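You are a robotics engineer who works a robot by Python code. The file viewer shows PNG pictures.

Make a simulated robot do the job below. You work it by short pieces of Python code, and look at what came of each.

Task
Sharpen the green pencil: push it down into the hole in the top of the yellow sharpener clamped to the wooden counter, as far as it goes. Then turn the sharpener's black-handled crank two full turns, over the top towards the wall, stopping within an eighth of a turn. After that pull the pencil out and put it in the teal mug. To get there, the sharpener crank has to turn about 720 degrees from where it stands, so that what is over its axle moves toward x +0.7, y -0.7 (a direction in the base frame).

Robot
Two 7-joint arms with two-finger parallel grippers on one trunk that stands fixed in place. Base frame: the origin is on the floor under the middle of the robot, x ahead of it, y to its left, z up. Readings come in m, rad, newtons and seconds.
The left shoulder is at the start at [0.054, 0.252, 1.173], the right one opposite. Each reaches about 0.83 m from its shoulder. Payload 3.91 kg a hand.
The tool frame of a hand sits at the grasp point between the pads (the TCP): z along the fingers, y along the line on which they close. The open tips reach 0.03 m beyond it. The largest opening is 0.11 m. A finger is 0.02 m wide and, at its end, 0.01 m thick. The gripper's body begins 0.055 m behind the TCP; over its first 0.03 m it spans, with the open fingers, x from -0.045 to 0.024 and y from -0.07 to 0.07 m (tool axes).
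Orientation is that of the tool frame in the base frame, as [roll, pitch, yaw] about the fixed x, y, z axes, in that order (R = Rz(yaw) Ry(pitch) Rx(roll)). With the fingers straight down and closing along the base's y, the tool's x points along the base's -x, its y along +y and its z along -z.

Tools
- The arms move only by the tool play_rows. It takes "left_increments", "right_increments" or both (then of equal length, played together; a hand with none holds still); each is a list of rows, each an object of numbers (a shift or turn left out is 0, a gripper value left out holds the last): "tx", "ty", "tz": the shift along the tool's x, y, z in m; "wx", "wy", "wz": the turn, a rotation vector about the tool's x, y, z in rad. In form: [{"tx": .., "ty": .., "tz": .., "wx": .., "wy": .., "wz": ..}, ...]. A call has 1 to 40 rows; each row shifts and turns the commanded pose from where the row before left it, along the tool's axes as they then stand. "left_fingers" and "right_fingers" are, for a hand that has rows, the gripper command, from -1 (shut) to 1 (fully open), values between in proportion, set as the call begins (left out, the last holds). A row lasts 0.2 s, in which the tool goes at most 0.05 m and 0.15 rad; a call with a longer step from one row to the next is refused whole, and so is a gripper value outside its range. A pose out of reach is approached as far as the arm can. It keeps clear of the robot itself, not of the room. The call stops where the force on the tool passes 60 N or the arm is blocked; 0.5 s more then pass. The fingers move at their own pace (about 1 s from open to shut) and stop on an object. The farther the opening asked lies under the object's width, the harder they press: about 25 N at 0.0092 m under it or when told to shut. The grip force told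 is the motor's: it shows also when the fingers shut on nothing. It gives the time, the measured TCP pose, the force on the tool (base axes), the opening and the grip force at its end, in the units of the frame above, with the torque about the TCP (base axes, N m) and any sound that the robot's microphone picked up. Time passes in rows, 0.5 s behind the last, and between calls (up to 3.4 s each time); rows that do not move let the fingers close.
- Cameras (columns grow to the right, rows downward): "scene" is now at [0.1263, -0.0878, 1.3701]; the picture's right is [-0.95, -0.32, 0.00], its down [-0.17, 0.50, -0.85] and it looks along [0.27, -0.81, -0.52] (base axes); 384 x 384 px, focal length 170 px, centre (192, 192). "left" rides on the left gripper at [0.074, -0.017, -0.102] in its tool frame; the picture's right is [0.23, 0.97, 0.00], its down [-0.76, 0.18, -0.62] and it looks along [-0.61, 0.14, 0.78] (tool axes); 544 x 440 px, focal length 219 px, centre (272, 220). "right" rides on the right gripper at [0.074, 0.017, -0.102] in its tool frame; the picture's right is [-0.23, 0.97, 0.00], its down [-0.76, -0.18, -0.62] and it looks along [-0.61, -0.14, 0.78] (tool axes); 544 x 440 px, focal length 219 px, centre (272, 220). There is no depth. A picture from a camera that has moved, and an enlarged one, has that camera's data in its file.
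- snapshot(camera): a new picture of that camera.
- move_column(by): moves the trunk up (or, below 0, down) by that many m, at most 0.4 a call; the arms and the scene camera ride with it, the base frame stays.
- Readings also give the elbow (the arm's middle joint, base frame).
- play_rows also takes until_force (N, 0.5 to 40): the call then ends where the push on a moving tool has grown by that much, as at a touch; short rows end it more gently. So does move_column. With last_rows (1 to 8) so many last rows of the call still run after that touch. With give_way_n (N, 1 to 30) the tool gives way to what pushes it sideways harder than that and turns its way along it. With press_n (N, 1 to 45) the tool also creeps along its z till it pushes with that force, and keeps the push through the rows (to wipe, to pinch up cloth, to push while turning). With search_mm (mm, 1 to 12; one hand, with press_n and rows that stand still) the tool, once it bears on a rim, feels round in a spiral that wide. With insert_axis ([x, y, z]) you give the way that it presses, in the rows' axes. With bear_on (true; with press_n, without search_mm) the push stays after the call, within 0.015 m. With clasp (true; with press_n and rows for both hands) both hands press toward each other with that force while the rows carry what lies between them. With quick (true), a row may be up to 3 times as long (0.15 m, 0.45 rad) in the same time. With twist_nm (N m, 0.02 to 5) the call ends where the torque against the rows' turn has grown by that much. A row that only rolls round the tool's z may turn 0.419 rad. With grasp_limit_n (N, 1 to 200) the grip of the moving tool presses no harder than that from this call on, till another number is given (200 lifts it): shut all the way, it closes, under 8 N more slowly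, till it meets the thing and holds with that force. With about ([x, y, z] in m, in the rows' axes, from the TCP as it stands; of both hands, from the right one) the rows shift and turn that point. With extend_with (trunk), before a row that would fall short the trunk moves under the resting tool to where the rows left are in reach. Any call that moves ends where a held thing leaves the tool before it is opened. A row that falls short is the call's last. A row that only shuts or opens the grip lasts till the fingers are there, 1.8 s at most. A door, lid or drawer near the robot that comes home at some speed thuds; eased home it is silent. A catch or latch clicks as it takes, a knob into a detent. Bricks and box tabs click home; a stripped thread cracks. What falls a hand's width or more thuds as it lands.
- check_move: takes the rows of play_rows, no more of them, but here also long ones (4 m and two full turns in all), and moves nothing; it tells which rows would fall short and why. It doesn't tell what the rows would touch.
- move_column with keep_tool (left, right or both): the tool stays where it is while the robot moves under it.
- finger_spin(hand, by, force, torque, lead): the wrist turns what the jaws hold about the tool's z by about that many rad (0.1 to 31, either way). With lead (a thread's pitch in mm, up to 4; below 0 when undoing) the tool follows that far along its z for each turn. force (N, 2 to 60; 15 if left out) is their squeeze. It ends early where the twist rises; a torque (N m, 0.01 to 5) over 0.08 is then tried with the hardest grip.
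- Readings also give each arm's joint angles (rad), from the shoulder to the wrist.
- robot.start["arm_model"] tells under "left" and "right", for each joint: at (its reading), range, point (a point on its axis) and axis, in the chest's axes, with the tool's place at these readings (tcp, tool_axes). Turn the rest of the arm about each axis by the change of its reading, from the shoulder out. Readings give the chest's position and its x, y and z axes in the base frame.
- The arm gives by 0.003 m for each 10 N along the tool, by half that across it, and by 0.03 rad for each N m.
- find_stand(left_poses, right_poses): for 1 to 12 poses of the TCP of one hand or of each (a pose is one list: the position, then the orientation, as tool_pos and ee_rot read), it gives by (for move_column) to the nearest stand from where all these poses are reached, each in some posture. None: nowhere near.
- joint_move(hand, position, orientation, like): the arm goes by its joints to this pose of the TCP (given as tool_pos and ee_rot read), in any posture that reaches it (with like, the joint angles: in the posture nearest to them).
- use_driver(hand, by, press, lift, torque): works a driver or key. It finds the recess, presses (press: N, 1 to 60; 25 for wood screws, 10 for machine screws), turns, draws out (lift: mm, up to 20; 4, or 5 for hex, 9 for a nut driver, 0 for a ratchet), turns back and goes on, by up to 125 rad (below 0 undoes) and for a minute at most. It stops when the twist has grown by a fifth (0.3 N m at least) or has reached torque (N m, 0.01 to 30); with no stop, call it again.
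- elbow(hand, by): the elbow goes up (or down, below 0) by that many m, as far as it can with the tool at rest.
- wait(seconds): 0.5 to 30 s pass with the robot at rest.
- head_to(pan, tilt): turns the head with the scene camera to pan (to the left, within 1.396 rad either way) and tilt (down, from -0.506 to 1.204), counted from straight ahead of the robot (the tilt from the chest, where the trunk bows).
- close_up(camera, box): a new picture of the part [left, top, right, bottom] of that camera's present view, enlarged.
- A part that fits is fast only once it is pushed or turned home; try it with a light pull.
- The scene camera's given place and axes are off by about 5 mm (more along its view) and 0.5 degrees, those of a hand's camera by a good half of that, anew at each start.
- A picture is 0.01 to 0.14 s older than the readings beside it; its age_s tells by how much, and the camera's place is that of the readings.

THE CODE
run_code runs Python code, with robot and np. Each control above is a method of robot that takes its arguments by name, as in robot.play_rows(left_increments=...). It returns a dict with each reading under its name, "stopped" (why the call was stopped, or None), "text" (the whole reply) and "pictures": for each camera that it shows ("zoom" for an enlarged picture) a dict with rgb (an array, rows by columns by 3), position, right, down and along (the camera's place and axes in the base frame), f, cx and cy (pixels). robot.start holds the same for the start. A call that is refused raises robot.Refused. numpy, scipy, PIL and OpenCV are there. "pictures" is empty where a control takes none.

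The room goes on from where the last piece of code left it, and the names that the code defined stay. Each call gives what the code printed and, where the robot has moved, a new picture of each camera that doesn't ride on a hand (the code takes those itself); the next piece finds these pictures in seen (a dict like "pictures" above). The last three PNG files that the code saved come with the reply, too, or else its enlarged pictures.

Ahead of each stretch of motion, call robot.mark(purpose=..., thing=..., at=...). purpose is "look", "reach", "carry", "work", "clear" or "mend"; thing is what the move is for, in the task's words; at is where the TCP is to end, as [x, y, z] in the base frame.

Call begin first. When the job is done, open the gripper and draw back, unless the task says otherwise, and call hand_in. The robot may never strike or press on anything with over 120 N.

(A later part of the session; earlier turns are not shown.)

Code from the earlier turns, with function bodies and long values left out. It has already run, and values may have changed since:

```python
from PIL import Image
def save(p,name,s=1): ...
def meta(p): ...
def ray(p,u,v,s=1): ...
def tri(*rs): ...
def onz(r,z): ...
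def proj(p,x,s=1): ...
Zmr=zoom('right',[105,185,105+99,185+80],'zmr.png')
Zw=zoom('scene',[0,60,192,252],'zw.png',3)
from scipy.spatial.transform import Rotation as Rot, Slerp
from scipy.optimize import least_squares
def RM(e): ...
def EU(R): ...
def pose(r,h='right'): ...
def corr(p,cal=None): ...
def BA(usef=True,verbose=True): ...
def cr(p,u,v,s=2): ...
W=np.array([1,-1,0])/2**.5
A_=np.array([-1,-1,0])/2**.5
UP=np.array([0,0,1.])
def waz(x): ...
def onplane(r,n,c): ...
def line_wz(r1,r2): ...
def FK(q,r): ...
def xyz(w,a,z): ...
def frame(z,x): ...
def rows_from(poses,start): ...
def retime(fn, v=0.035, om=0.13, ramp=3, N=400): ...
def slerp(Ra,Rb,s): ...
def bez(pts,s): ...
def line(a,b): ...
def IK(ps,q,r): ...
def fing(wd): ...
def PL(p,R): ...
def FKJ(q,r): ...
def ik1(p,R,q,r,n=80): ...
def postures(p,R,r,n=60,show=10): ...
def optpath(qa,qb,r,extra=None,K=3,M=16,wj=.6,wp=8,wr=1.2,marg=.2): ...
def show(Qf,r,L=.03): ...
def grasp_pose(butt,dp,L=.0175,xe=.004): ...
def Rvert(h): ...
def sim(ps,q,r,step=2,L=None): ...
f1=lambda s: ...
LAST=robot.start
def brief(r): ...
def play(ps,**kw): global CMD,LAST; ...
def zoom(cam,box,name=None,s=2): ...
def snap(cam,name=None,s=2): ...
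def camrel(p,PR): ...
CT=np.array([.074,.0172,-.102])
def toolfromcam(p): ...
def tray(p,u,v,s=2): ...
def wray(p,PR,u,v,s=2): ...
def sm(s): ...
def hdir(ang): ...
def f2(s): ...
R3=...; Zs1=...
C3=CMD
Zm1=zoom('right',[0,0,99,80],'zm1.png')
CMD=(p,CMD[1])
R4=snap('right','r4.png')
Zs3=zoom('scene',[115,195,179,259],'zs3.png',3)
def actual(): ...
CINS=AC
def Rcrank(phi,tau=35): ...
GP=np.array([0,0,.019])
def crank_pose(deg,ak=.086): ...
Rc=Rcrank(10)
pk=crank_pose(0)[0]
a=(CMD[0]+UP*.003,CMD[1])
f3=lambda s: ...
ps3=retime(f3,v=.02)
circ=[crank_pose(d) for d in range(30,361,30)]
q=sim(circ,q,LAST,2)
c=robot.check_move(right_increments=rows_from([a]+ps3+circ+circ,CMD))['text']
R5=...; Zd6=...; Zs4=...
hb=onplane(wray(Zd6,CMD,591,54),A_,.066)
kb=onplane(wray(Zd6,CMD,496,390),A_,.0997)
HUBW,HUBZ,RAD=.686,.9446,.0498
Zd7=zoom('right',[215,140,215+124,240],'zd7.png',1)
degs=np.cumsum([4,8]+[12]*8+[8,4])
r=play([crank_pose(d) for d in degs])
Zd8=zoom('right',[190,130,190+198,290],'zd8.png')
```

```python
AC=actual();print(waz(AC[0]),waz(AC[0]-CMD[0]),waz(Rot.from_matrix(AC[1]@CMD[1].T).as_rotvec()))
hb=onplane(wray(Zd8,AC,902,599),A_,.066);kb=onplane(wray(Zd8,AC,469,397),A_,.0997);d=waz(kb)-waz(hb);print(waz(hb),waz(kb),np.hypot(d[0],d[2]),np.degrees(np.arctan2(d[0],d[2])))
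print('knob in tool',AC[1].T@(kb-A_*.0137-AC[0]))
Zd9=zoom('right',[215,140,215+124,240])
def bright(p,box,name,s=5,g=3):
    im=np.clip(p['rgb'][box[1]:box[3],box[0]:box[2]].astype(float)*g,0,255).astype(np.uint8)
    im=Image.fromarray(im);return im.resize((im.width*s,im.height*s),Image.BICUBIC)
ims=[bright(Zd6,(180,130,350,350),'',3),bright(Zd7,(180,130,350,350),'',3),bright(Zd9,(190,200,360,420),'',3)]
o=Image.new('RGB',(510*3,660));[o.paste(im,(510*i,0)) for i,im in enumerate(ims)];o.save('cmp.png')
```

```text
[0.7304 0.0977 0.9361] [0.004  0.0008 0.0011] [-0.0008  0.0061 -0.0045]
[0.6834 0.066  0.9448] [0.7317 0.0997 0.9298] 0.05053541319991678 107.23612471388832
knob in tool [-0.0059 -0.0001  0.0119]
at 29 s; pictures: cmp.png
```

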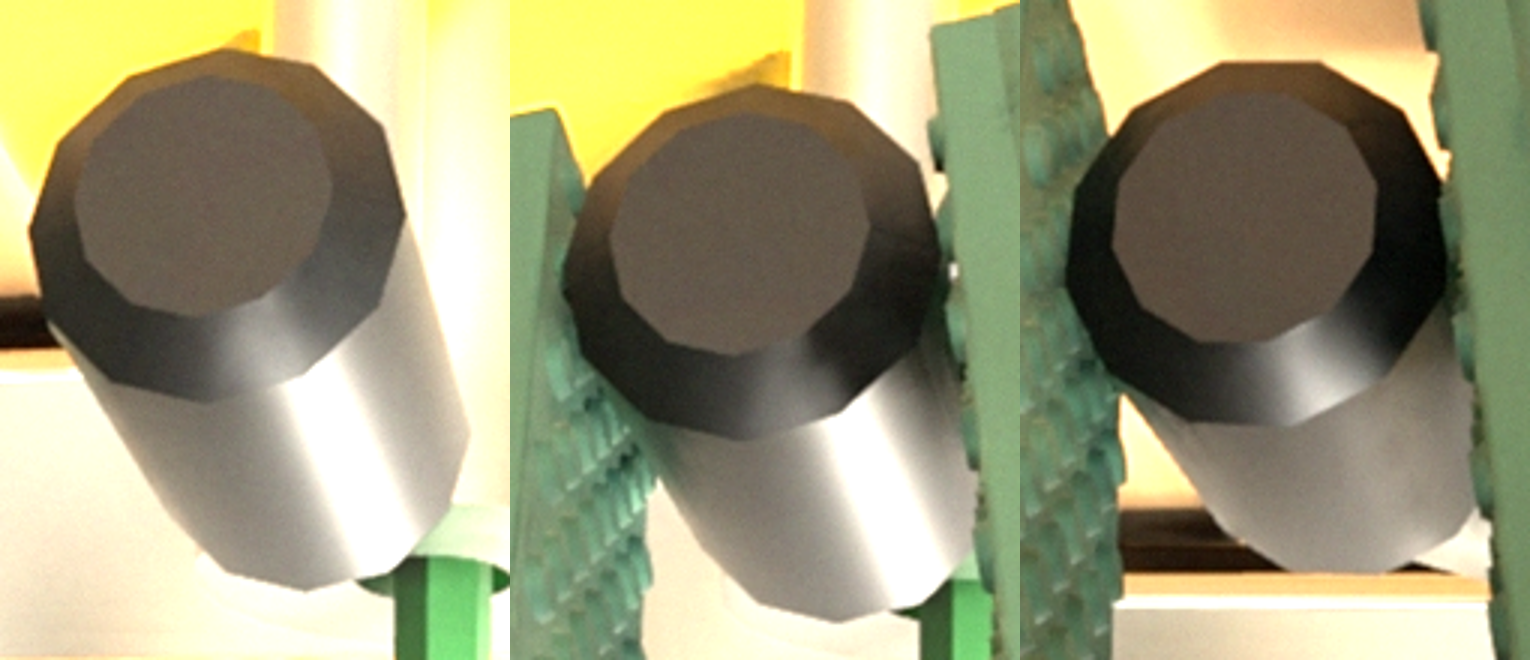

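```python
PSI=np.radians(-10);rk=.009
Yv=np.array([np.cos(PSI),-np.sin(PSI)]);Uv=np.array([np.sin(PSI),np.cos(PSI)])  # in (w,z)
def simc(path,th0,s0,mu,tc,G,k,ce,shr,sub=6,it=4):
    # path: commanded grip point rel. to hub (w,z); vectorised over parameter sets
    n=len(mu);th=np.full(n,th0-PSI);s=np.full(n,s0);out=[]
    for a,b in zip(path[:-1],path[1:]):
        for j in range(1,sub+1):
            c=(a+(b-a)*j/sub)[None]*shr[:,None]+ce;cy=c@Yv;cu=c@Uv
            sn,cs=np.sin(th),np.cos(th);ey=cy-RAD*sn;eu=cu-(RAD*cs-s)
            d=np.linspace(0,.12,49)[:,None];N=k*ey;best=np.zeros(n)
            Nn=k*(ey-RAD*cs*d);Gm=np.maximum(G,np.abs(Nn)/2);N1=Gm+Nn/2;N2=Gm-Nn/2
            T0=k*(eu+RAD*sn*d)  # T = T0 + k*ds
            ds=np.clip((-mu*Nn-T0)/k,-rk*d,rk*d);T=T0+k*ds
            Tm=2*mu*Gm;Tc=np.clip(T,-Tm,Tm);ds=ds+(Tc-T)/k;T=Tc
            spin=rk*np.minimum(2*mu*N1+T,2*mu*N2-T)
            net=RAD*(Nn*np.cos(th+d)-T*np.sin(th+d))-spin-tc
            neg=net<0;i=np.where(neg.any(0),neg.argmax(0),48);ar=np.arange(n);i0=np.maximum(i-1,0)
            f=np.clip(net[i0,ar]/np.maximum(net[i0,ar]-net[i,ar],1e-9),0,1);g=lambda X:X[i0,ar]*(1-f)+X[i,ar]*f
            th=th+g(d*np.ones((1,n)));s=s+g(ds)
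        out.append([np.degrees(th+PSI),s*1000,g(Nn),g(T)])
    return np.array(out)
def circ2(deg):t=np.radians(deg);return RAD*np.stack([np.sin(t),np.cos(t)],-1)
import itertools
G_=np.array(list(itertools.product([.3,.6,1,1.5],[.05,.15,.3],[1,.97])))
n=len(G_);o=simc(circ2(np.r_[0,degs]),0,0,G_[:,0],G_[:,1],15,2600,np.zeros((n,2)),G_[:,2],sub=10)
for g,x in zip(G_,o[-1].T):print(g,x.round(1))
```

```text
[0.3  0.05 1.  ] [107.9  10.7 -15.2   5.2]
[0.3  0.05 0.97] [104.3  13.3 -21.8   7.1]
[0.3  0.15 1.  ] [105.2  12.2 -17.9   3.7]
[0.3  0.15 0.97] [101.9  14.4 -23.9   5. ]
[0.3 0.3 1. ] [102.7  13.3 -20.3   1.2]
[0.3  0.3  0.97] [ 99.8  15.  -25.6   2.2]
[0.6  0.05 1.  ] [107.   11.2 -16.2   4.5]
[0.6  0.05 0.97] [103.7  13.5 -22.3   6.5]
[0.6  0.15 1.  ] [105.5  11.7 -17.7   3. ]
[0.6  0.15 0.97] [102.3  14.  -23.6   4.7]
[0.6 0.3 1. ] [103.5  12.4 -19.6   0.6]
[0.6  0.3  0.97] [100.7  14.2 -24.9   2. ]
[1.   0.05 1.  ] [107.   10.7 -16.1   3.6]
[1.   0.05 0.97] [104.   13.1 -22.1   6. ]
[1.   0.15 1.  ] [106.   10.9 -17.2   2. ]
[1.   0.15 0.97] [103.   13.3 -23.    4.3]
[1.  0.3 1. ] [104.5  11.2 -18.6  -0.3]
[1.   0.3  0.97] [101.8  13.2 -24.    1.6]
[1.5  0.05 1.  ] [107.4   9.9 -15.8   2.2]
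[1.5  0.05 0.97] [104.6  12.3 -21.5   5.2]
[1.5  0.15 1.  ] [106.7   9.9 -16.5   0.7]
[1.5  0.15 0.97] [103.9  12.2 -22.2   3.5]
[1.5 0.3 1. ] [105.7   9.8 -17.5  -1.7]
[1.5  0.3  0.97] [103.2  11.8 -22.8   0.9]
at 29 s; pictures: none, as the robot has not moved
```

```python
import time
from scipy.optimize import minimize
rng=np.random.default_rng(1);n=24
MU=rng.uniform(.7,2,n);TC=rng.uniform(.08,.35,n);KK=rng.uniform(2200,4000,n);CE=rng.uniform(-.0013,.0013,(n,2));SH=rng.uniform(.975,1.015,n)
def shaped(deg,x):
    t=np.radians(np.atleast_1d(deg));B=np.stack([np.ones_like(t),np.sin(t),np.cos(t),np.sin(2*t),np.cos(2*t),np.sin(3*t),np.cos(3*t)],-1)
    return circ2(np.degrees(t))+(np.outer(B@x[:7],Yv)+np.outer(B@x[7:],Uv))/1000
def full(y): x=np.zeros(14);x[[1,2,5,6,8,9,12,13]]=y;x[7]=-4;return x
def ev(y,G=10,end=510,sub=4):
    dg=np.arange(135,end+1,15.);path=np.vstack([circ2(np.array([120.])),shaped(dg,full(y))])
    return dg,simc(path,np.radians(107.2),.0093,MU,TC,G,KK,CE,SH,sub=sub)
def cost(y):
    dg,o=ev(y);o=o[2:];F=np.hypot(o[:,2],o[:,3])
    return (F**4).mean()**.25+.6*((o[:,1]-4)**4).mean()**.25+.05*(np.array(y)[[2,3,6,7]]**2).sum()+.02*((o[:,0]-dg[2:,None]).mean()+3)**2
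t=time.time();print(cost(np.zeros(8)),time.time()-t)
s=minimize(cost,np.zeros(8),method='Powell',options=dict(maxfev=900,xtol=.05,ftol=1e-3));print(s.x,s.fun,time.time()-t);YB=s.x
for y in(np.zeros(8),YB):
    dg,o=ev(y,end=720,sub=8);F=np.hypot(o[:,2],o[:,3]);print('Fmax',F.max(),'s',o[:,1].min(),o[:,1].max(),'end',o[-1,0].min(),o[-1,0].max())
for i in range(0,26):print(dg[i],(shaped(dg[i],full(YB))[0]*1000).round(1),o[i].mean(1).round(1),F[i].max().round(1))
```

```text
35.83278695456756 0.015106439590454102
[-0.285  -0.3098  0.0024 -0.4254 -0.0191 11.3492 -0.0058  1.2104] 16.283770752541663 7.054877996444702
Fmax 72.90040775372063 s -14.946263847663557 21.92878655589674 end 716.513614293001 720.8086862886771
Fmax 20.278455659513323 s -10.792164374874208 20.450416754099923 end 714.8106599664001 718.520035403312
135.0 [ 36.9 -46.3] [131.2  13.1  -8.9  -0.3] 16.8
150.0 [ 27.4 -56.7] [146.2  15.4  -8.7   1.1] 16.8
165.0 [ 16.2 -63.6] [160.9  17.7  -8.9   4.6] 18.8
180.0 [  3.6 -66. ] [175.8  19.2  -8.2   9.6] 20.3
195.0 [ -9.5 -63.6] [191.1  17.5  -6.5   9.2] 17.9
210.0 [-22.1 -56.7] [206.8  15.1  -4.4   8.9] 15.2
225.0 [-33.2 -46.2] [222.7  12.6  -2.    8.9] 13.3
240.0 [-41.7 -33.2] [238.4  10.1  -0.2   8.4] 11.9
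255.0 [-47.  -18.9] [253.6   7.7   1.3   7.9] 11.0
270.0 [-48.8  -3.9] [268.5   5.4   3.    7.1] 10.9
285.0 [-47.3  11.1] [283.4   3.    4.8   5.9] 11.0
300.0 [-42.7  25.5] [298.5   0.7   5.5   4.9] 11.8
315.0 [-35.5  38.4] [313.5  -1.7   5.3   5. ] 13.9
330.0 [-26.   48.9] [328.   -4.    5.5   5.5] 16.3
345.0 [-14.8  55.7] [342.1  -6.2   6.7   3.6] 16.0
360.0 [-2.2 58.1] [356.4  -8.3   7.7  -2.9] 12.5
375.0 [10.9 55.7] [371.5  -8.6   6.7  -8.1] 16.4
390.0 [23.5 48.8] [387.   -6.4   5.   -8.5] 14.5
405.0 [34.6 38.3] [402.9  -3.9   2.9  -8.5] 12.8
420.0 [43.1 25.3] [418.5  -1.4   1.3  -8.3] 11.6
435.0 [48.4 11. ] [433.6   0.9  -0.1  -8. ] 11.1
450.0 [50.2 -4. ] [448.4   3.3  -1.8  -7.4] 10.9
465.0 [ 48.7 -19. ] [463.3   5.6  -3.7  -6.4] 11.1
480.0 [ 44.1 -33.3] [478.3   8.   -4.6  -5.6] 11.0
495.0 [ 36.9 -46.3] [493.2  10.3  -4.7  -5.8] 12.6
510.0 [ 27.4 -56.7] [507.7  12.6  -5.1  -6.2] 14.6
at 29 s; pictures: none, as the robot has not moved
```

```python
def full(y): x=np.zeros(14);x[[1,2,5,6,8,9,12,13]]=y;x[7]=0;return x
def cost(y,G):
    dg,o=ev(y,G=G,end=570);o=o[2:];F=np.hypot(o[:,2],o[:,3]);zm=shaped(np.arange(120,240,5.),full(y))[:,1].min()*1000
    return (F**4).mean()**.25+.5*((o[:,1]-2)**4).mean()**.25+.05*(np.array(y)[[2,3,6,7]]**2).sum()+.02*((o[:,0]-dg[2:,None]).mean()+3)**2+2*max(0,-56-zm)**2
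RES={}
for G in(6,10):
    s=minimize(cost,np.array([0,0,0,0,0,6,0,0.]),args=(G,),method='Nelder-Mead',options=dict(maxfev=900,initial_simplex=np.array([0,0,0,0,0,6,0,0.])+np.vstack([np.zeros(8),np.eye(8)*1.5])));print(G,s.x,s.fun);RES[G]=s.x
    dg,o=ev(s.x,G=G,end=720,sub=8);F=np.hypot(o[:,2],o[:,3]);print('Fmax',F.max(),'s',o[:,1].min(),o[:,1].max(),'end',o[-1,0].min(),o[-1,0].max())
    for i in range(0,28):print(dg[i],(shaped(dg[i],full(s.x))[0]*1000).round(1),o[i].mean(1).round(1),F[i].max().round(1))
print('lowest finger corner rel grip point',min((Rc@(np.array([x,y,.031])-GP))[2] for x in(-.01,.01) for y in(-.02,.02)))
```

```text
6 [-0.9804  4.4507  0.16    0.3184 -0.0601  7.8193 -0.8352 -2.4178] 15.582279417177359
Fmax 42.43844395024313 s -12.072144318211986 15.86255051153436 end 721.8804236300388 725.665384875638
135.0 [ 33.1 -43.6] [132.   13.2 -17.6  11.6] 32.5
150.0 [ 22.1 -51.4] [148.9  13.6 -15.3  17.3] 42.4
165.0 [  9.4 -55.3] [167.2  10.5  -8.   12.3] 26.5
180.0 [ -3.8 -55.9] [183.2   8.9  -5.5   8.5] 17.6
195.0 [-16.3 -54. ] [198.1   8.7  -5.    6.6] 12.3
210.0 [-27.3 -49.6] [212.5   9.5  -4.6   6. ] 10.7
225.0 [-36.4 -42.1] [225.9   9.4  -4.6   6. ] 10.1
240.0 [-43.1 -31.3] [238.6   7.5  -3.3   6.4] 9.8
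255.0 [-47.2 -17.1] [253.3   5.2   1.4   6.3] 8.7
270.0 [-48.5  -0.6] [269.9   2.6   5.1   4.7] 10.4
285.0 [-46.7  16.4] [286.9  -0.1   5.4   3.6] 11.0
300.0 [-41.5  31.7] [303.   -2.6   4.4   3.8] 15.7
315.0 [-33.1  43.6] [317.9  -5.    5.3   2.5] 14.3
330.0 [-22.1  51.4] [332.5  -7.2   7.5  -3.1] 15.2
345.0 [-9.4 55.3] [347.8  -8.3   7.5  -8.3] 21.1
360.0 [ 3.8 55.9] [363.5  -7.9   5.8  -7.8] 15.5
375.0 [16.3 54. ] [378.7  -8.2   4.9  -6.6] 12.2
390.0 [27.3 49.6] [393.1  -9.    4.7  -6. ] 10.6
405.0 [36.4 42.1] [406.7  -9.2   4.6  -6. ] 10.1
420.0 [43.1 31.3] [419.4  -7.4   3.7  -6.3] 9.8
435.0 [47.2 17.1] [434.   -5.1  -0.4  -6.4] 9.2
450.0 [48.5  0.6] [450.4  -2.5  -3.6  -5.2] 11.7
465.0 [ 46.7 -16.4] [467.3   0.1  -3.6  -4.7] 12.3
480.0 [ 41.5 -31.7] [483.2   2.7  -2.7  -5.5] 17.5
495.0 [ 33.1 -43.6] [498.    5.   -3.9  -4.6] 16.3
510.0 [ 22.1 -51.4] [512.3   7.3  -6.6   0.8] 18.5
525.0 [  9.4 -55.3] [527.4   8.7  -7.3   7.2] 20.8
540.0 [ -3.8 -55.9] [543.    8.6  -5.9   7.9] 15.9
10 [ 0.7338  1.9722  1.4299  0.1164  1.4036  6.8982 -1.5094 -0.8485] 19.012331524245443
Fmax 39.38155327319602 s -11.872147555273296 17.63805860350123 end 717.796719670235 721.9003932872135
135.0 [ 36.4 -40.6] [126.9  12.4 -16.3   7.4] 28.4
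150.0 [ 26.2 -49.8] [142.7  14.5 -17.5  16.2] 36.9
165.0 [ 13.3 -54.9] [161.1  13.8 -12.1  20.4] 39.4
180.0 [ -1.  -56.1] [180.1  11.   -5.4  15. ] 29.2
195.0 [-15.1 -53.9] [196.6   9.2  -5.1   9.6] 19.3
210.0 [-27.5 -48.8] [212.    9.   -5.6   7.8] 13.9
225.0 [-37.1 -41. ] [226.2   8.9  -5.7   7.5] 13.0
240.0 [-43.7 -30.6] [238.5   7.1  -4.8   8. ] 12.7
255.0 [-47.4 -17.6] [251.8   5.    0.    8.1] 11.3
270.0 [-48.6  -2.7] [266.7   2.7   4.9   6.6] 11.2
285.0 [-47.4  13. ] [282.5   0.2   6.4   5. ] 12.0
300.0 [-43.4  28. ] [298.   -2.2   5.4   5.1] 15.3
315.0 [-36.4  40.6] [312.7  -4.5   5.5   4.9] 18.7
330.0 [-26.2  49.8] [327.1  -6.8   7.9   0.6] 17.6
345.0 [-13.3  54.9] [342.6  -8.7   9.5  -7.5] 22.0
360.0 [ 1.  56.1] [359.7  -8.5   7.8  -9.7] 22.0
375.0 [15.1 53.9] [376.5  -8.1   6.3  -8.5] 16.1
390.0 [27.5 48.8] [392.5  -8.5   5.8  -7.7] 13.8
405.0 [37.1 41. ] [407.   -8.7   5.7  -7.5] 12.9
420.0 [43.7 30.6] [419.3  -7.    5.2  -7.9] 12.7
435.0 [47.4 17.6] [432.6  -4.9   0.9  -8.2] 11.3
450.0 [48.6  2.7] [447.4  -2.6  -3.4  -7. ] 12.5
465.0 [ 47.4 -13. ] [463.   -0.2  -4.6  -6. ] 13.5
480.0 [ 43.4 -28. ] [478.3   2.2  -3.6  -6.7] 17.4
495.0 [ 36.4 -40.6] [492.8   4.5  -3.8  -7. ] 21.6
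510.0 [ 26.2 -49.8] [507.1   6.8  -6.6  -3.1] 19.9
525.0 [ 13.3 -54.9] [522.3   8.9  -9.1   5.7] 25.3
540.0 [ -1.  -56.1] [539.2   9.2  -7.8   9.6] 22.5
lowest finger corner rel grip point -0.018802076177314025
at 29 s; pictures: none, as the robot has not moved
```

```python
def ev(y,G=8,end=600,sub=4):
    dg=np.arange(120,end+1,15.);path=np.vstack([circ2(np.array([107.2])),shaped(dg,full(y))])
    return dg,simc(path,np.radians(107.2),0,MU,TC,G,KK,CE,SH,sub=sub)
def cost(y,G):
    dg,o=ev(y,G=G,end=570);F=np.hypot(o[:,2],o[:,3]);zm=shaped(np.arange(120,240,5.),full(y))[:,1].min()*1000
    return (F**4).mean()**.25+.6*((o[:,1]-2)**4).mean()**.25+.08*(np.array(y)[[2,3,6,7]]**2).sum()+.1*((o[:,0]-dg[:,None]).mean()+2)**2+2*max(0,-56-zm)**2
y=(RES[6]+RES[10])/2
for _ in range(2):
    s=minimize(cost,y,args=(8,),method='Nelder-Mead',options=dict(maxfev=700,initial_simplex=y+np.vstack([np.zeros(8),np.eye(8)])));y=s.x
YB=y;print(y,s.fun)
dg,o=ev(y,end=720,sub=8);F=np.hypot(o[:,2],o[:,3]);print('Fmax',F.max(),'Nmax',np.abs(o[:,2]).max(),'s',o[:,1].min(),o[:,1].max(),'end',o[-1,0].min(),o[-1,0].max())
for i in range(0,26):print(dg[i],(shaped(dg[i],full(y))[0]*1000).round(1),o[i].mean(1).round(1),F[i].max().round(1))
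def cpose(d,ak=.0855):
    c=shaped(d,full(YB))[0];return xyz(HUBW+c[0],ak,HUBZ+c[1])-Rc@GP,Rc
print(robot.check_move(right_increments=rows_from([cpose(d) for d in np.linspace(120,720,40)],CMD))['text'])
```

```text
[ 0.6462  0.495   1.7577 -0.3221  2.6067  7.2509 -0.5    -0.8944] 15.702565358664325
Fmax 22.516469616666793 Nmax 13.484046310435218 s -12.410650298304502 13.216046282404424 end 715.9330544445035 719.8474669799483
120.0 [ 43.5 -27.1] [118.2   1.7  -3.1  -6. ] 10.4
135.0 [ 37.1 -39.2] [131.9   3.9  -3.1  -6.6] 12.0
150.0 [ 27.5 -48.2] [145.5   6.   -5.7  -3.1] 11.4
165.0 [ 15.1 -53.9] [160.3   8.3  -8.4   5.4] 18.7
180.0 [  0.9 -56.1] [177.2   9.2  -7.3   9.5] 20.3
195.0 [-13.4 -55. ] [194.3   9.1  -5.8   7.8] 14.9
210.0 [-26.1 -50.5] [210.6   9.8  -5.3   6.8] 12.5
225.0 [-36.2 -42.7] [225.4   9.9  -5.1   6.7] 11.6
240.0 [-43.1 -31.8] [238.3   8.   -3.8   7.2] 11.2
255.0 [-46.9 -18.1] [252.4   5.8   1.5   7.1] 9.9
270.0 [-48.2  -2.9] [267.8   3.4   5.9   5.4] 11.4
285.0 [-47.1  12.7] [283.4   0.9   6.3   4.2] 11.6
300.0 [-43.5  27.1] [298.1  -1.4   4.5   4.8] 14.9
315.0 [-37.1  39.2] [311.9  -3.6   4.3   5.2] 18.4
330.0 [-27.5  48.2] [325.7  -5.7   6.6   1.5] 17.4
345.0 [-15.1  53.9] [340.7  -7.7   8.6  -6.1] 19.3
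360.0 [-0.9 56.1] [357.7  -8.1   7.2  -8.6] 20.5
375.0 [13.4 55. ] [374.8  -8.5   5.8  -7.7] 14.6
390.0 [26.1 50.5] [391.2  -9.4   5.3  -6.8] 12.3
405.0 [36.2 42.7] [406.2  -9.7   5.2  -6.7] 11.5
420.0 [43.1 31.8] [419.   -7.8   4.3  -7.1] 11.2
435.0 [46.9 18.1] [433.1  -5.6  -0.5  -7.2] 10.2
450.0 [48.2  2.9] [448.3  -3.2  -4.4  -5.8] 12.7
465.0 [ 47.1 -12.7] [463.8  -0.8  -4.5  -5.1] 13.2
480.0 [ 43.5 -27.1] [478.4   1.5  -2.8  -6.3] 16.7
495.0 [ 37.1 -39.2] [492.    3.6  -2.8  -7.1] 20.9
every row is in reach
at 29 s; pictures: scene
```

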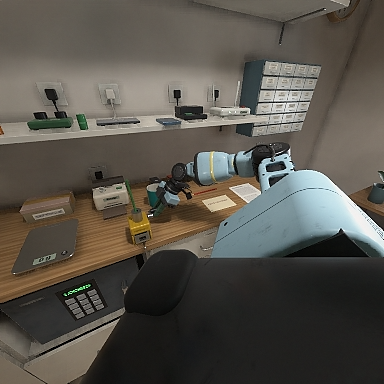

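```python
x0=full(YB)
def full(y): return np.array(y)
def cost(y):
    dg,o=ev(y,end=570);F=np.hypot(o[:,2],o[:,3]);zm=shaped(np.arange(120,240,5.),y)[:,1].min()*1000
    return (F**4).mean()**.25+.3*((o[:,1]-3)**4).mean()**.25+.3*max(0,-7.5-o[:,1].min())**2+.06*(np.array(y)[[3,4,5,6,10,11,12,13]]**2).sum()+.1*((o[:,0]-dg[:,None]).mean()+2)**2+2*max(0,-56.5-zm)**2
rng=np.random.default_rng(2);m=x0.copy();m[7]=-1.5;m[9]-=1;Cv=np.eye(14)*.5;t=time.time()
for it in range(45):
    X=rng.multivariate_normal(m,Cv,40);c=np.array([cost(x) for x in X]);E=X[np.argsort(c)[:10]];Cv=.75*Cv+.25*((E-m).T@(E-m)/10);m=E.mean(0)
YB=m;print(m,cost(m),time.time()-t)
dg,o=ev(m,end=720,sub=8);F=np.hypot(o[:,2],o[:,3]);print('Fmax',F.max(),'Nmax',np.abs(o[:,2]).max(),'s',o[:,1].min(),o[:,1].max(),'end',o[-1,0].min(),o[-1,0].max())
for i in range(0,28):print(dg[i],(shaped(dg[i],m)[0]*1000).round(1),o[i].mean(1).round(1),F[i].max().round(1))
```

```text
[-0.35    0.8804  0.8891 -0.4293 -0.3545  1.7949 -0.153  -2.425   2.5906  5.8808  0.0731  0.5714 -0.9845 -1.0809] 14.016492600921117 28.902369737625122
Fmax 30.990322709616137 Nmax 16.876882813729356 s -8.176461922969532 16.680692827327807 end 715.7991809136402 719.6775992407306
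120.0 [ 44.3 -29.3] [119.6   2.    0.6  -9.4] 15.0
135.0 [ 37.5 -41.2] [133.    4.1  -0.2 -10.5] 16.8
150.0 [ 27.4 -49.8] [146.6   6.2  -4.2  -6.2] 12.7
165.0 [ 14.4 -54.9] [161.5   8.5  -7.9   3.8] 16.9
180.0 [ -0.3 -56.6] [178.7   9.5  -7.1   9.2] 19.6
195.0 [-14.8 -55.3] [196.2   9.8  -5.7   7.6] 14.5
210.0 [-27.4 -51.2] [212.7  11.2  -5.5   6.3] 12.2
225.0 [-37.1 -44.1] [227.5  12.5  -5.4   6.4] 11.4
240.0 [-43.5 -34. ] [239.7  11.2  -4.9   7.1] 11.3
255.0 [-46.8 -21.2] [252.8   9.2   0.2   7.2] 10.0
270.0 [-47.8  -6.3] [267.7   6.8   5.2   5.7] 11.1
285.0 [-46.5   9.2] [283.3   4.4   6.1   4.3] 12.0
300.0 [-42.9  23.9] [298.3   2.    4.3   5.1] 18.2
315.0 [-36.5  36.3] [312.2  -0.2   3.8   5.9] 19.8
330.0 [-26.9  45.4] [325.9  -2.4   6.    2.7] 18.5
345.0 [-14.6  50.8] [340.8  -4.4   8.3  -5. ] 19.4
360.0 [-0.5 52.7] [357.5  -4.6   7.2  -8.3] 20.6
375.0 [13.7 51.3] [374.5  -4.7   5.8  -7.7] 14.7
390.0 [26.4 46.8] [390.6  -5.3   5.2  -6.9] 12.4
405.0 [36.4 39.2] [405.3  -5.6   5.2  -6.7] 11.5
420.0 [43.3 28.6] [417.9  -3.8   4.4  -7.1] 11.2
435.0 [47.3 15.4] [431.6  -1.6  -0.2  -7.2] 10.1
450.0 [48.8  0.4] [446.6   0.7  -4.4  -5.9] 12.7
465.0 [ 47.9 -15. ] [462.    3.2  -5.3  -4.8] 13.8
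480.0 [ 44.3 -29.3] [476.6   5.5  -4.5  -4.8] 13.5
495.0 [ 37.5 -41.2] [490.5   7.6  -5.7  -3.4] 15.1
510.0 [ 27.4 -49.8] [504.6   9.9  -9.1   3.2] 22.2
525.0 [ 14.4 -54.9] [520.7  11.1  -9.9  11.3] 31.0
at 29 s; pictures: none, as the robot has not moved
```

```python
tg=crank_pose(107.2,ak=.0855);a=(CMD[0]+W*.0055,Rc)
robot.mark(purpose='mend',thing='grip on the crank handle, which had rolled along the pads',at=tg[0].tolist())
r=play([a,a,((a[0]+tg[0])/2,Rc),tg],right_fingers=fing(.022))
r=play([tg],right_fingers=-1,grasp_limit_n=8)
Zd10=zoom('right',[190,130,190+198,290],'zd10.png')
```

```text
stop: None t 30.1 tcp [0.7314 0.0957 0.945 ] err mm [ 0.6 -0.7 -0.2] rot err [ 0.0028  0.0001 -0.0021] F [0.3 0.3 0.1] T [-0.01  0.01  0.  ] w 0.0217 0.1 q [1.047, 1.67, -0.958, 1.562, 2.173, -0.798, -1.211] elb [0.46 0.37 1.19]
{"right joints allow a turn about the tool's z of": [4.538, -1.745]}
stop: None t 30.8 tcp [0.7309 0.0969 0.9463] err mm [0.1 0.5 1.1] rot err [ 0.0015 -0.0022  0.0006] F [-2.3 -0.6 -0.1] T [0.   0.01 0.02] w 0.0176 7.8 q [1.047, 1.672, -0.958, 1.562, 2.175, -0.799, -1.213] elb [0.46 0.37 1.19]
{'left_mean force': [-0.14, -0.01, -0.21], 'right_mean force': [-0.76, 0.71, 0.26], "right joints allow a turn about the tool's z of": [4.538, -1.745]}
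at 31 s; pictures: scene, zd10.png
```

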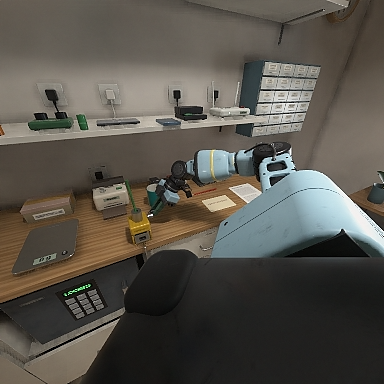

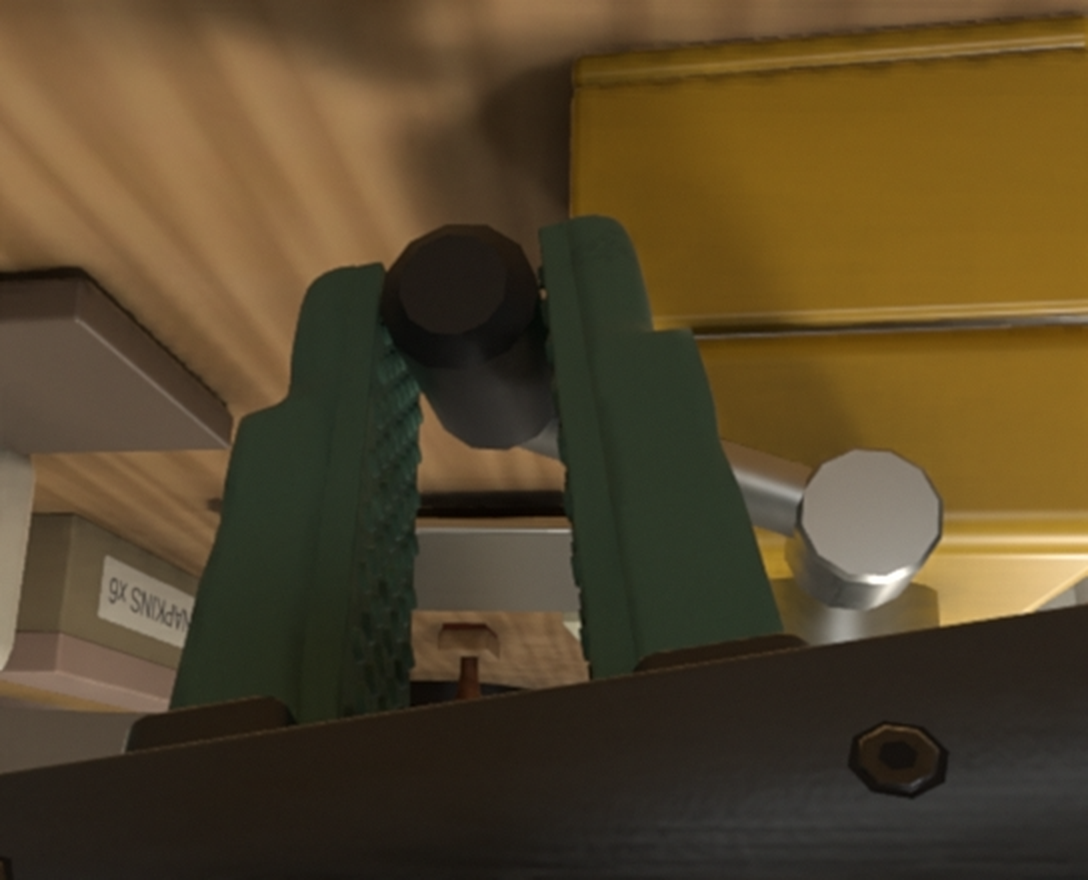

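```python
def meas(p,hub,knob,PR=None):
    PR=PR or CMD
    hb=onplane(wray(p,PR,*hub),A_,.066);kb=onplane(wray(p,PR,*knob),A_,.0997);d=waz(kb)-waz(hb)
    g=waz(kb-(PR[0]+PR[1]@GP))[[0,2]]
    print('hub',waz(hb),'R',np.hypot(d[0],d[2]).round(4),'angle',np.degrees(np.arctan2(d[0],d[2])).round(1)%360,'s',(g@Uv*1000).round(1))
meas(Zd10,(870,514),(453,288))
robot.mark(purpose='work',thing='sharpener crank, two turns over the top towards the wall',at=cpose(720)[0].tolist())
dg=np.r_[112,np.arange(120,293,11.5),300]
r=play([cpose(d) for d in dg])
Zd11=zoom('right',[130,100,130+198,260],'zd11.png');Zs6=zoom('scene',[105,170,185,250],'zs6.png',2)
```

```text
hub [0.6872 0.066  0.9437] R 0.0499 angle 109.9 s -3.2
stop: None t 34.8 tcp [0.6423 0.0977 0.9831] err mm [ 2.   1.3 -0.8] rot err [-0.0024 -0.0009  0.    ] F [ 4.7  1.9 -5. ] T [-0.05 -0.01 -0.01] w 0.0175 8.0 q [1.005, 1.958, -1.005, 1.967, 2.238, -0.602, -1.107] elb [0.41 0.39 1.27]
{"right joints allow a turn about the tool's z of": [4.538, -2.094]}
at 35 s; pictures: scene, zd11.png, zs6.png
```

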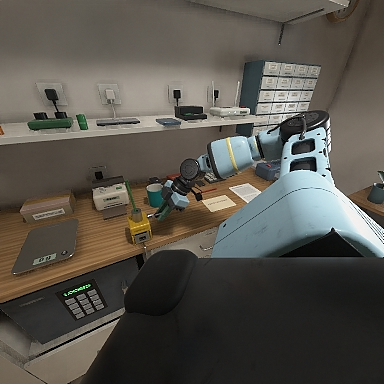

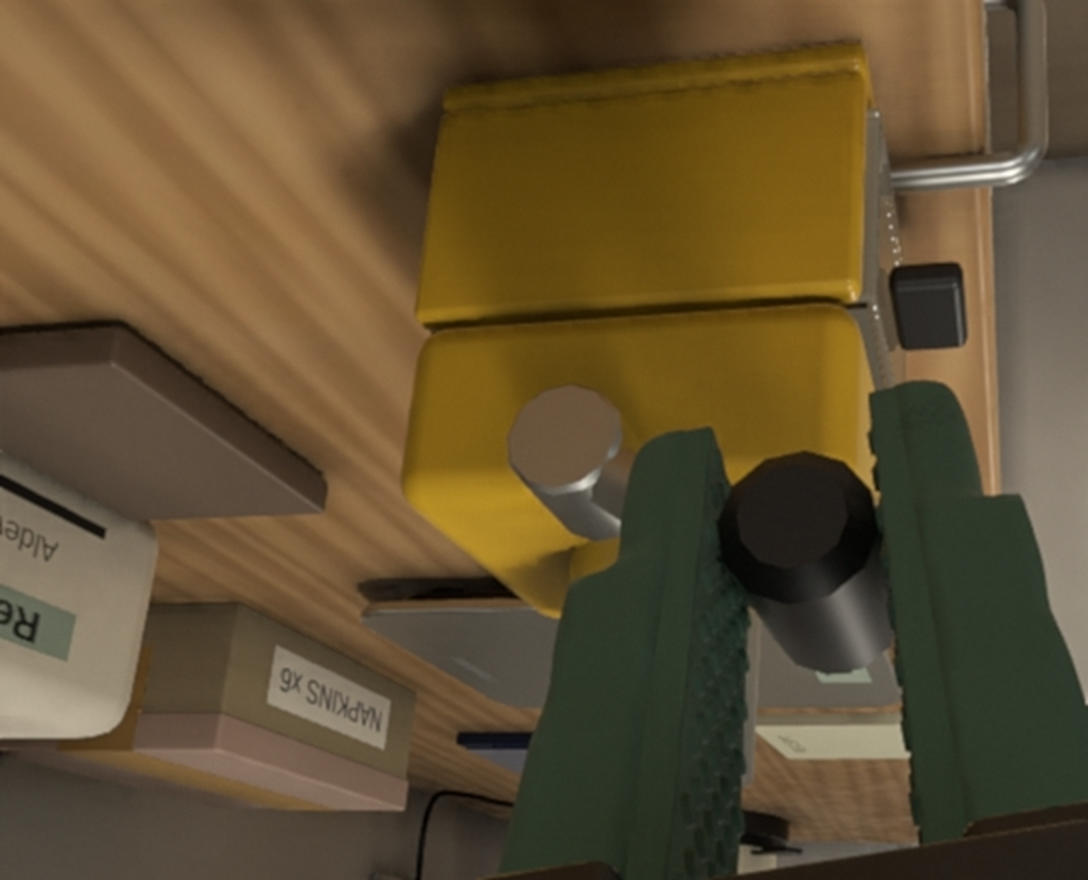

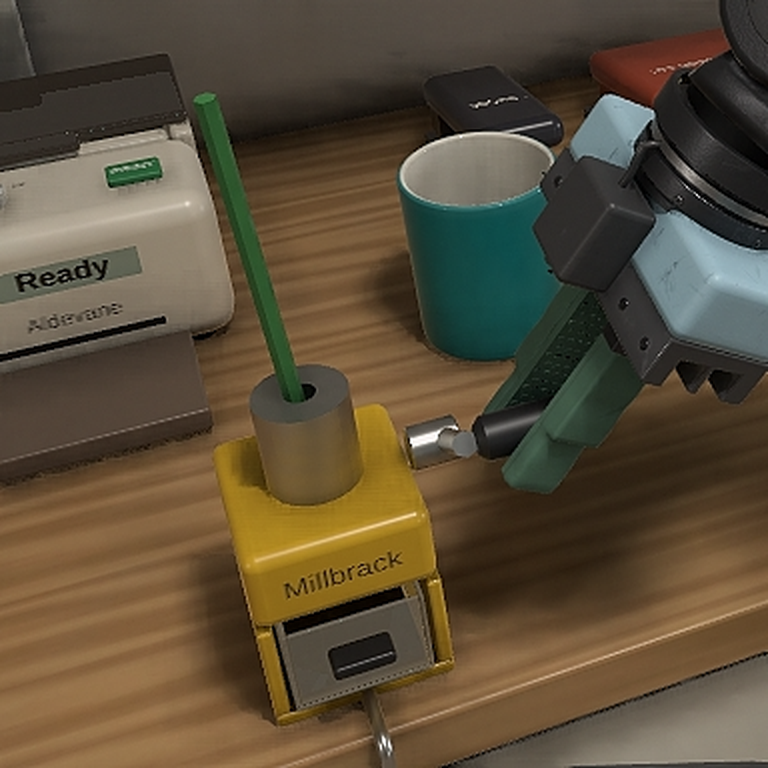

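```python
meas(Zd11,(566,437),(792,517))
dg=np.r_[305,np.linspace(314,708,35),717,722]
r=play([cpose(d) for d in dg])
Zd12=zoom('right',[215,125,215+124,225],'zd12.png');Zs7=zoom('scene',[105,170,185,250],'zs7.png',3)
```

```text
hub [0.6829 0.066  0.9453] R 0.0491 angle 304.3 s 4.5
stop: None t 42.7 tcp [0.6833 0.0951 1.0132] err mm [-1.5 -1.3  0.6] rot err [ 0.001  -0.0063  0.0014] F [-1.5 -0.5  0.7] T [ 0.03 -0.14 -0.02] w 0.0178 7.2 q [0.895, 1.913, -0.81, 1.792, 2.314, -0.745, -1.159] elb [0.42 0.38 1.26]
{"right joints allow a turn about the tool's z of": [4.538, -1.92]}
at 43 s; pictures: scene, zd12.png, zs7.png
```

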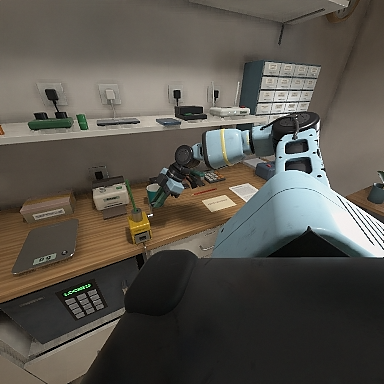

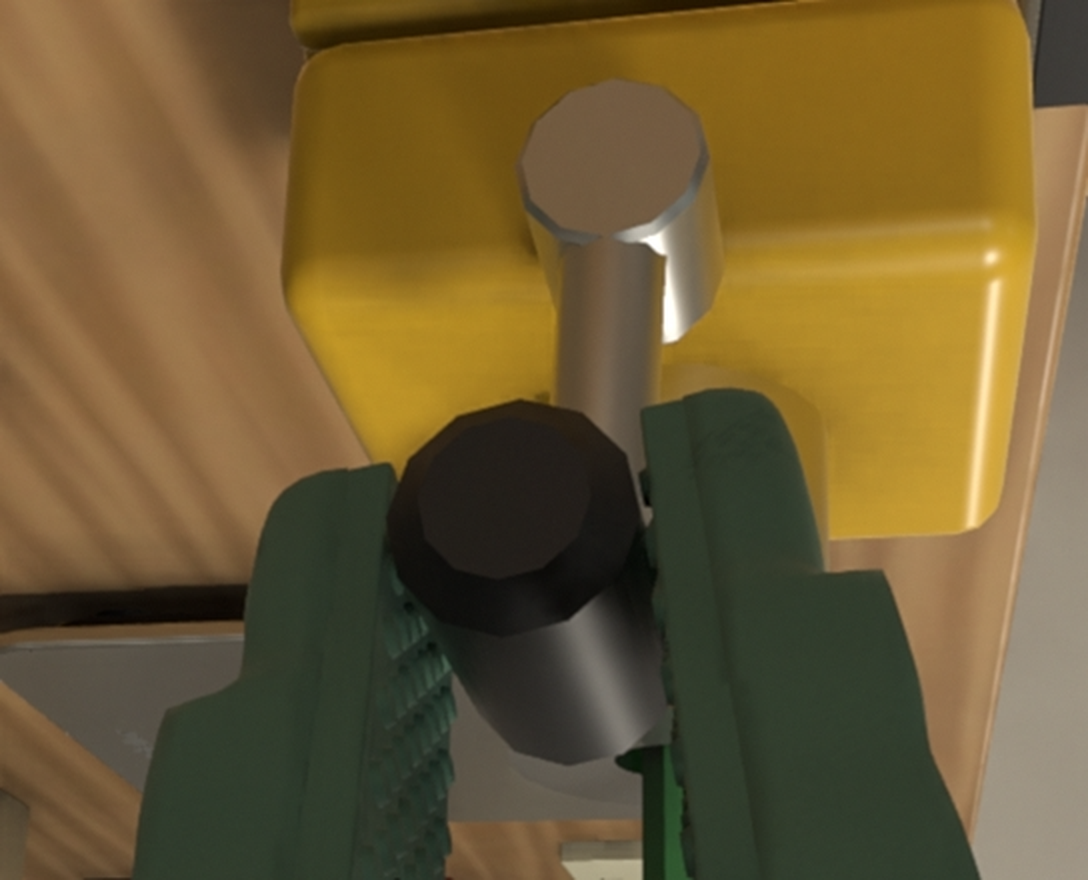

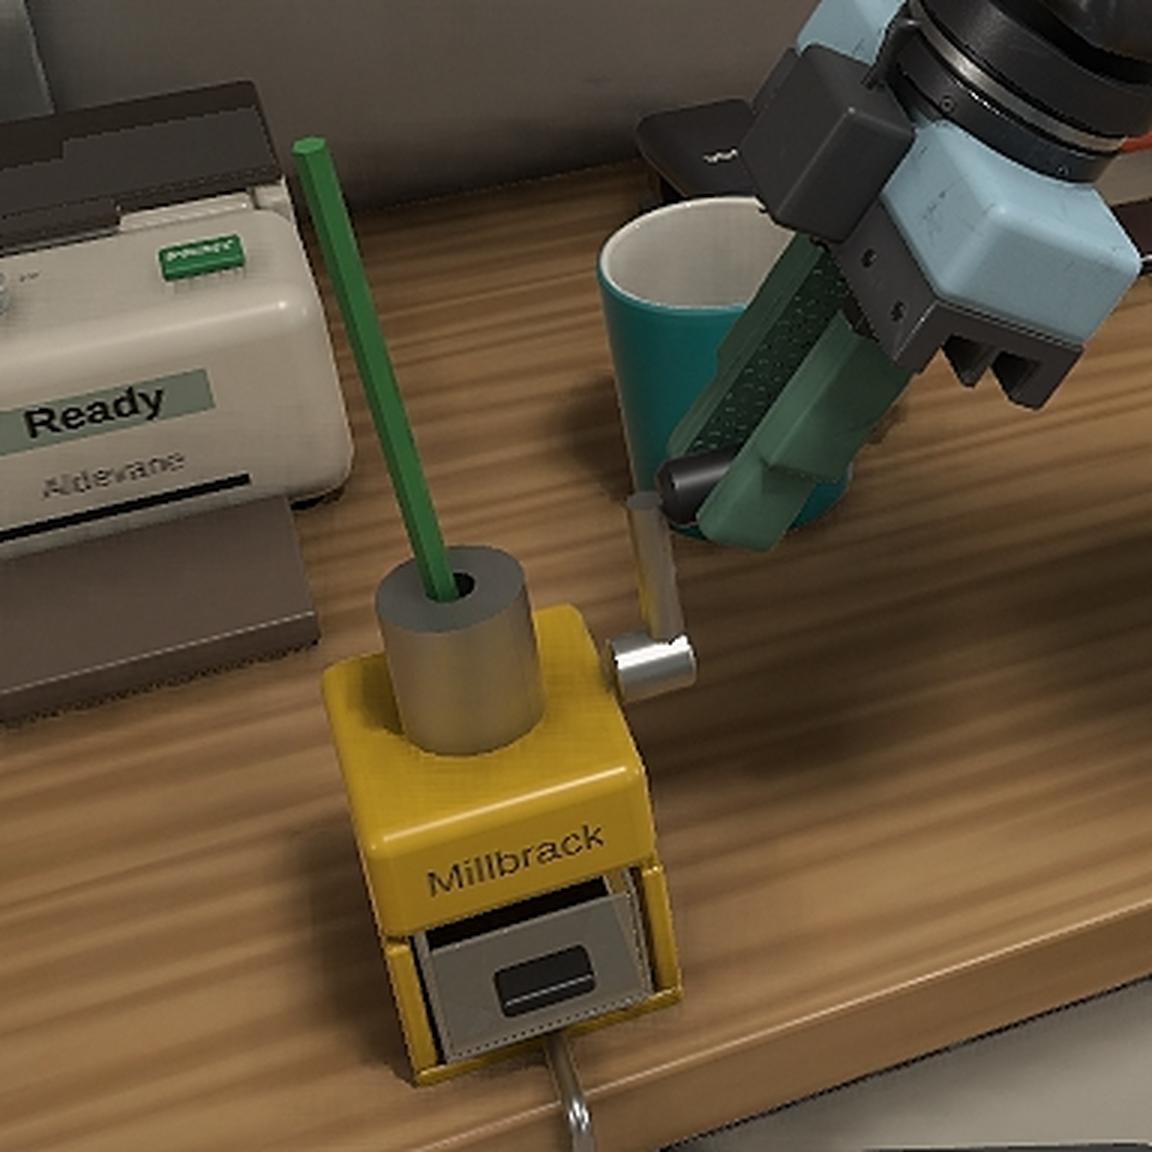

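```python
meas(Zd12,(613,156),(505,497))
# mug rim (white/teal boundary) from three views
rim=[wray(Zm1,C3,*uv) for uv in[(400,0),(520,140),(600,280),(622,400),(590,505),(500,563),(400,574),(250,553),(100,505),(0,462)]]
rim+=[cr(Zs1,*uv,3) for uv in[(706,433),(735,465),(810,480),(880,469),(935,441),(951,408),(915,371),(840,359),(770,372),(722,401)]]
rim+=[cr(Zmr,*uv) for uv in[(325,520),(350,472),(440,449),(540,474),(345,585),(430,657)]]
def f(x): return [np.hypot(*(waz(onz(r_,x[2]))[:2]-x[:2]))-x[3] for r_ in rim]
s=least_squares(f,[.88,.13,.955,.04]);print('mug',s.x,np.abs(s.fun).max());MUG=s.x
print('shelf bottom edge',line_wz(wray(R3,C3,100,615),cr(Zw,300,484,3)),line_wz(wray(R3,C3,100,615),wray(R4,CINS,70,821)))
bt=onplane(cr(Zs7,310,146,3),W,.685);lo=onplane(cr(Zs7,440,585,3),W,.685);print(waz(bt),waz(lo))
print('pencil from hand',waz(onplane(wray(R5,crank_pose(0),581,430),A_,.008)),waz(onplane(wray(R5,crank_pose(0),580,508),A_,.005)))
```

```text
hub [0.6862 0.066  0.9439] R 0.0498 angle 2.0 s -3.7
mug [0.8774 0.1277 0.9549 0.0384] 0.0015348703452253767
shelf bottom edge [0.8552 1.219 ] [0.8584 1.2189]
[0.685  0.     1.1126] [0.685  0.0078 0.9877]
pencil from hand [0.6857 0.008  0.9839] [0.6858 0.005  1.0225]
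at 43 s; pictures: none, as the robot has not moved
```

```python
TH2=np.radians(45);GP2=np.array([0,0,.016])
def Rpen(down,h):
    down=down/np.linalg.norm(down);h=h-down*(h@down);h/=np.linalg.norm(h)
    return frame(down*np.cos(TH2)-h*np.sin(TH2),h)
pd=xyz(0,.0078,-.1249);pd/=np.linalg.norm(pd);BT=xyz(.6858,0,1.1120);LP=.172
gpt=BT+pd*.028;R2_=Rpen(pd,hdir(20));p2=gpt-R2_@GP2
tip2=BT+pd*LP;tipT2=R2_.T@(tip2-p2);dT2=R2_.T@pd;print(waz(tip2))
a=CMD;g0=a[0]+a[1]@GP2
def f4(s):
    R=slerp(a[1],R2_,sm(s));return bez([g0,g0-a[1][:,2]*.02+UP*.03,gpt+hdir(20)*.06+UP*.003,gpt],s)-R@GP2,R
ps4=retime(f4,v=.018)
HP=np.array([[x,y,z] for x in np.linspace(-.045,.03,4) for y in np.linspace(-.07,.07,5) for z in(-.055,-.09,-.12)]+[[.055*np.cos(t),.055*np.sin(t),z] for t in np.arange(0,6.28,.5) for z in(-.15,-.2,-.24)]+[CT+np.array(d)*.022 for d in itertools.product((-1,1),repeat=3)]+[[x,y,z] for x in(-.01,.01) for y in(-.03,-.02,.02,.03) for z in np.linspace(-.05,.031,6)])
def clear(p,R):
    Q=np.array([waz(p+R@h) for h in HP])
    sh=np.hypot(np.maximum(0,.85-Q[:,0]),np.maximum(0,1.217-Q[:,2])).min()
    kn=np.sqrt((Q[:,0]-.687)**2+(Q[:,2]-.995)**2+(Q[:,1]-np.clip(Q[:,1],.055,.1))**2).min()-.009
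    mg=np.hypot(np.maximum(0,np.hypot(Q[:,0]-MUG[0],Q[:,1]-MUG[1])-.075),np.maximum(0,Q[:,2]-.956)).min()
    return np.array([sh,kn,mg]).round(3)
hm=hdir(42);lean=np.radians(25);dm=-UP*np.cos(lean)-hm*np.sin(lean);Rm=Rpen(dm,hm)
MC=xyz(MUG[0],MUG[1],0);tA=tip2-pd*.054;tB=MC+UP*.975+hm*.008
def f5(s):
    if s<.2: return tip2+(tA-tip2)*s/.2-R2_@tipT2,R2_
    u=(s-.2)/.8;R=slerp(R2_,Rm,sm(min(1,u*1.15)));return bez([tA,tA-pd*.035+W*.005,tB+UP*.04-W*.02,tB],u)-R@tipT2,R
ps5=retime(f5,v=.02,om=.1)
tC=MC+UP*.866-hm*.021;ps6=[(tB+(tC-tB)*u-Rm@tipT2,Rm) for u in(.33,.66,1)]
q=sim(ps4,LAST['right_joint angles'],LAST,2);print([clear(*x) for x in ps4])
q=sim(ps5+ps6,q,LAST,2,tipT2);print(np.array([clear(*x) for x in ps5+ps6]).T)
print(len(ps4),len(ps5),robot.check_move(right_increments=rows_from(ps4+ps5+ps6,CMD))['text'])
```

```text
[0.6858 0.0107 0.9403]
[ 0.9   1.92 -0.81  1.8   2.32 -0.74 -1.16] 0.0 elb [0.42 0.38 1.27] tip [0.689 0.08  0.993] z [ 0.14 -0.57 -0.81] x [ 0.1   0.82 -0.57]
[ 0.91  1.96 -0.79  1.82  2.34 -0.76 -1.11] 0.0 elb [0.42 0.39 1.28] tip [0.686 0.08  1.015] z [ 0.15 -0.58 -0.8 ] x [ 0.06  0.81 -0.58]
[ 0.89  2.02 -0.72  1.87  2.37 -0.73 -0.93] 0.0 elb [0.41 0.39 1.29] tip [0.681 0.065 1.046] z [ 0.18 -0.6  -0.78] x [-0.06  0.78 -0.62]
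[ 0.79  2.05 -0.59  1.91  2.36 -0.65 -0.71] 0.0 elb [0.41 0.37 1.31] tip [0.68  0.035 1.067] z [ 0.22 -0.61 -0.76] x [-0.18  0.74 -0.65]
[ 0.64  2.05 -0.43  1.9   2.32 -0.6  -0.56] 0.0 elb [0.43 0.36 1.32] tip [0.685 0.006 1.074] z [ 0.24 -0.62 -0.75] x [-0.24  0.71 -0.66]
[ 0.56  2.04 -0.36  1.89  2.31 -0.59 -0.52] 0.0 elb [0.43 0.35 1.32] tip [ 0.689 -0.007  1.074] z [ 0.24 -0.62 -0.75] x [-0.24  0.71 -0.66]
[array([0.135, 0.01 , 0.095]), array([0.132, 0.009, 0.099]), array([0.129, 0.013, 0.107]), array([0.127, 0.027, 0.12 ]), array([0.127, 0.039, 0.132]), array([0.126, 0.05 , 0.144]), array([0.125, 0.058, 0.154]), array([0.122, 0.066, 0.161]), array([0.119, 0.073, 0.165]), array([0.117, 0.077, 0.167]), array([0.115, 0.08 , 0.167])]
[ 0.57  2.05 -0.35  1.89  2.31 -0.6  -0.52] 0.0 elb [0.43 0.35 1.32] tip [0.686 0.01  0.945] z [ 0.24 -0.62 -0.75] x [-0.24  0.71 -0.66]
[ 0.58  2.07 -0.31  1.87  2.34 -0.65 -0.51] 0.0 elb [0.43 0.35 1.33] tip [0.686 0.009 0.969] z [ 0.24 -0.62 -0.75] x [-0.24  0.71 -0.66]
[ 0.62  2.09 -0.28  1.83  2.38 -0.72 -0.51] 0.0 elb [0.42 0.35 1.33] tip [0.692 0.011 1.004] z [ 0.26 -0.63 -0.73] x [-0.25  0.69 -0.68]
[ 0.79  2.06 -0.45  1.81  2.38 -0.66 -0.55] 0.0 elb [0.41 0.37 1.32] tip [0.719 0.03  1.012] z [ 0.34 -0.67 -0.66] x [-0.26  0.61 -0.75]
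[ 0.97  2.04 -0.64  1.79  2.41 -0.59 -0.62] 0.0 elb [0.4  0.39 1.3 ] tip [0.748 0.051 1.014] z [ 0.42 -0.69 -0.59] x [-0.27  0.52 -0.81]
[ 1.13  2.02 -0.82  1.76  2.47 -0.52 -0.72] 0.0 elb [0.39 0.41 1.28] tip [0.777 0.072 1.012] z [ 0.5  -0.71 -0.5 ] x [-0.26  0.43 -0.86]
[ 1.29  1.99 -1.    1.71  2.55 -0.46 -0.84] 0.0 elb [0.38 0.42 1.26] tip [0.807 0.094 1.008] z [ 0.56 -0.71 -0.43] x [-0.25  0.35 -0.9 ]
[ 1.45  1.95 -1.17  1.62  2.63 -0.44 -0.97] 0.0 elb [0.39 0.42 1.23] tip [0.837 0.115 0.999] z [ 0.61 -0.7  -0.36] x [-0.23  0.28 -0.93]
[ 1.54  1.89 -1.26  1.5   2.69 -0.48 -1.08] 0.0 elb [0.4  0.42 1.21] tip [0.863 0.131 0.985] z [ 0.63 -0.7  -0.34] x [-0.23  0.25 -0.94]
[ 1.57  1.86 -1.3   1.46  2.72 -0.49 -1.13] 0.0 elb [0.41 0.41 1.21] tip [0.872 0.134 0.975] z [ 0.63 -0.7  -0.34] x [-0.23  0.25 -0.94]
[ 1.87  1.76 -1.7   1.39  2.86 -0.43 -1.35] 0.0 elb [0.43 0.4  1.17] tip [0.885 0.119 0.903] z [ 0.63 -0.7  -0.34] x [-0.23  0.25 -0.94]
[ 2.34  1.74 -2.18  1.34  2.86 -0.42 -1.42] 0.0 elb [0.44 0.39 1.15] tip [0.891 0.112 0.866] z [ 0.63 -0.7  -0.34] x [-0.23  0.25 -0.94]
[[0.114 0.11  0.107 0.105 0.101 0.094 0.088 0.081 0.075 0.069 0.063 0.056 0.049 0.042 0.037 0.034 0.036 0.039 0.04  0.069 0.099 0.134]
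 [0.084 0.092 0.105 0.122 0.136 0.139 0.138 0.137 0.136 0.137 0.138 0.139 0.141 0.14  0.141 0.14  0.14  0.138 0.136 0.109 0.089 0.082]
 [0.171 0.178 0.188 0.203 0.212 0.208 0.202 0.197 0.191 0.186 0.182 0.177 0.172 0.167 0.16  0.153 0.145 0.139 0.135 0.099 0.063 0.026]]
11 19 every row is in reach
at 43 s; pictures: scene
```

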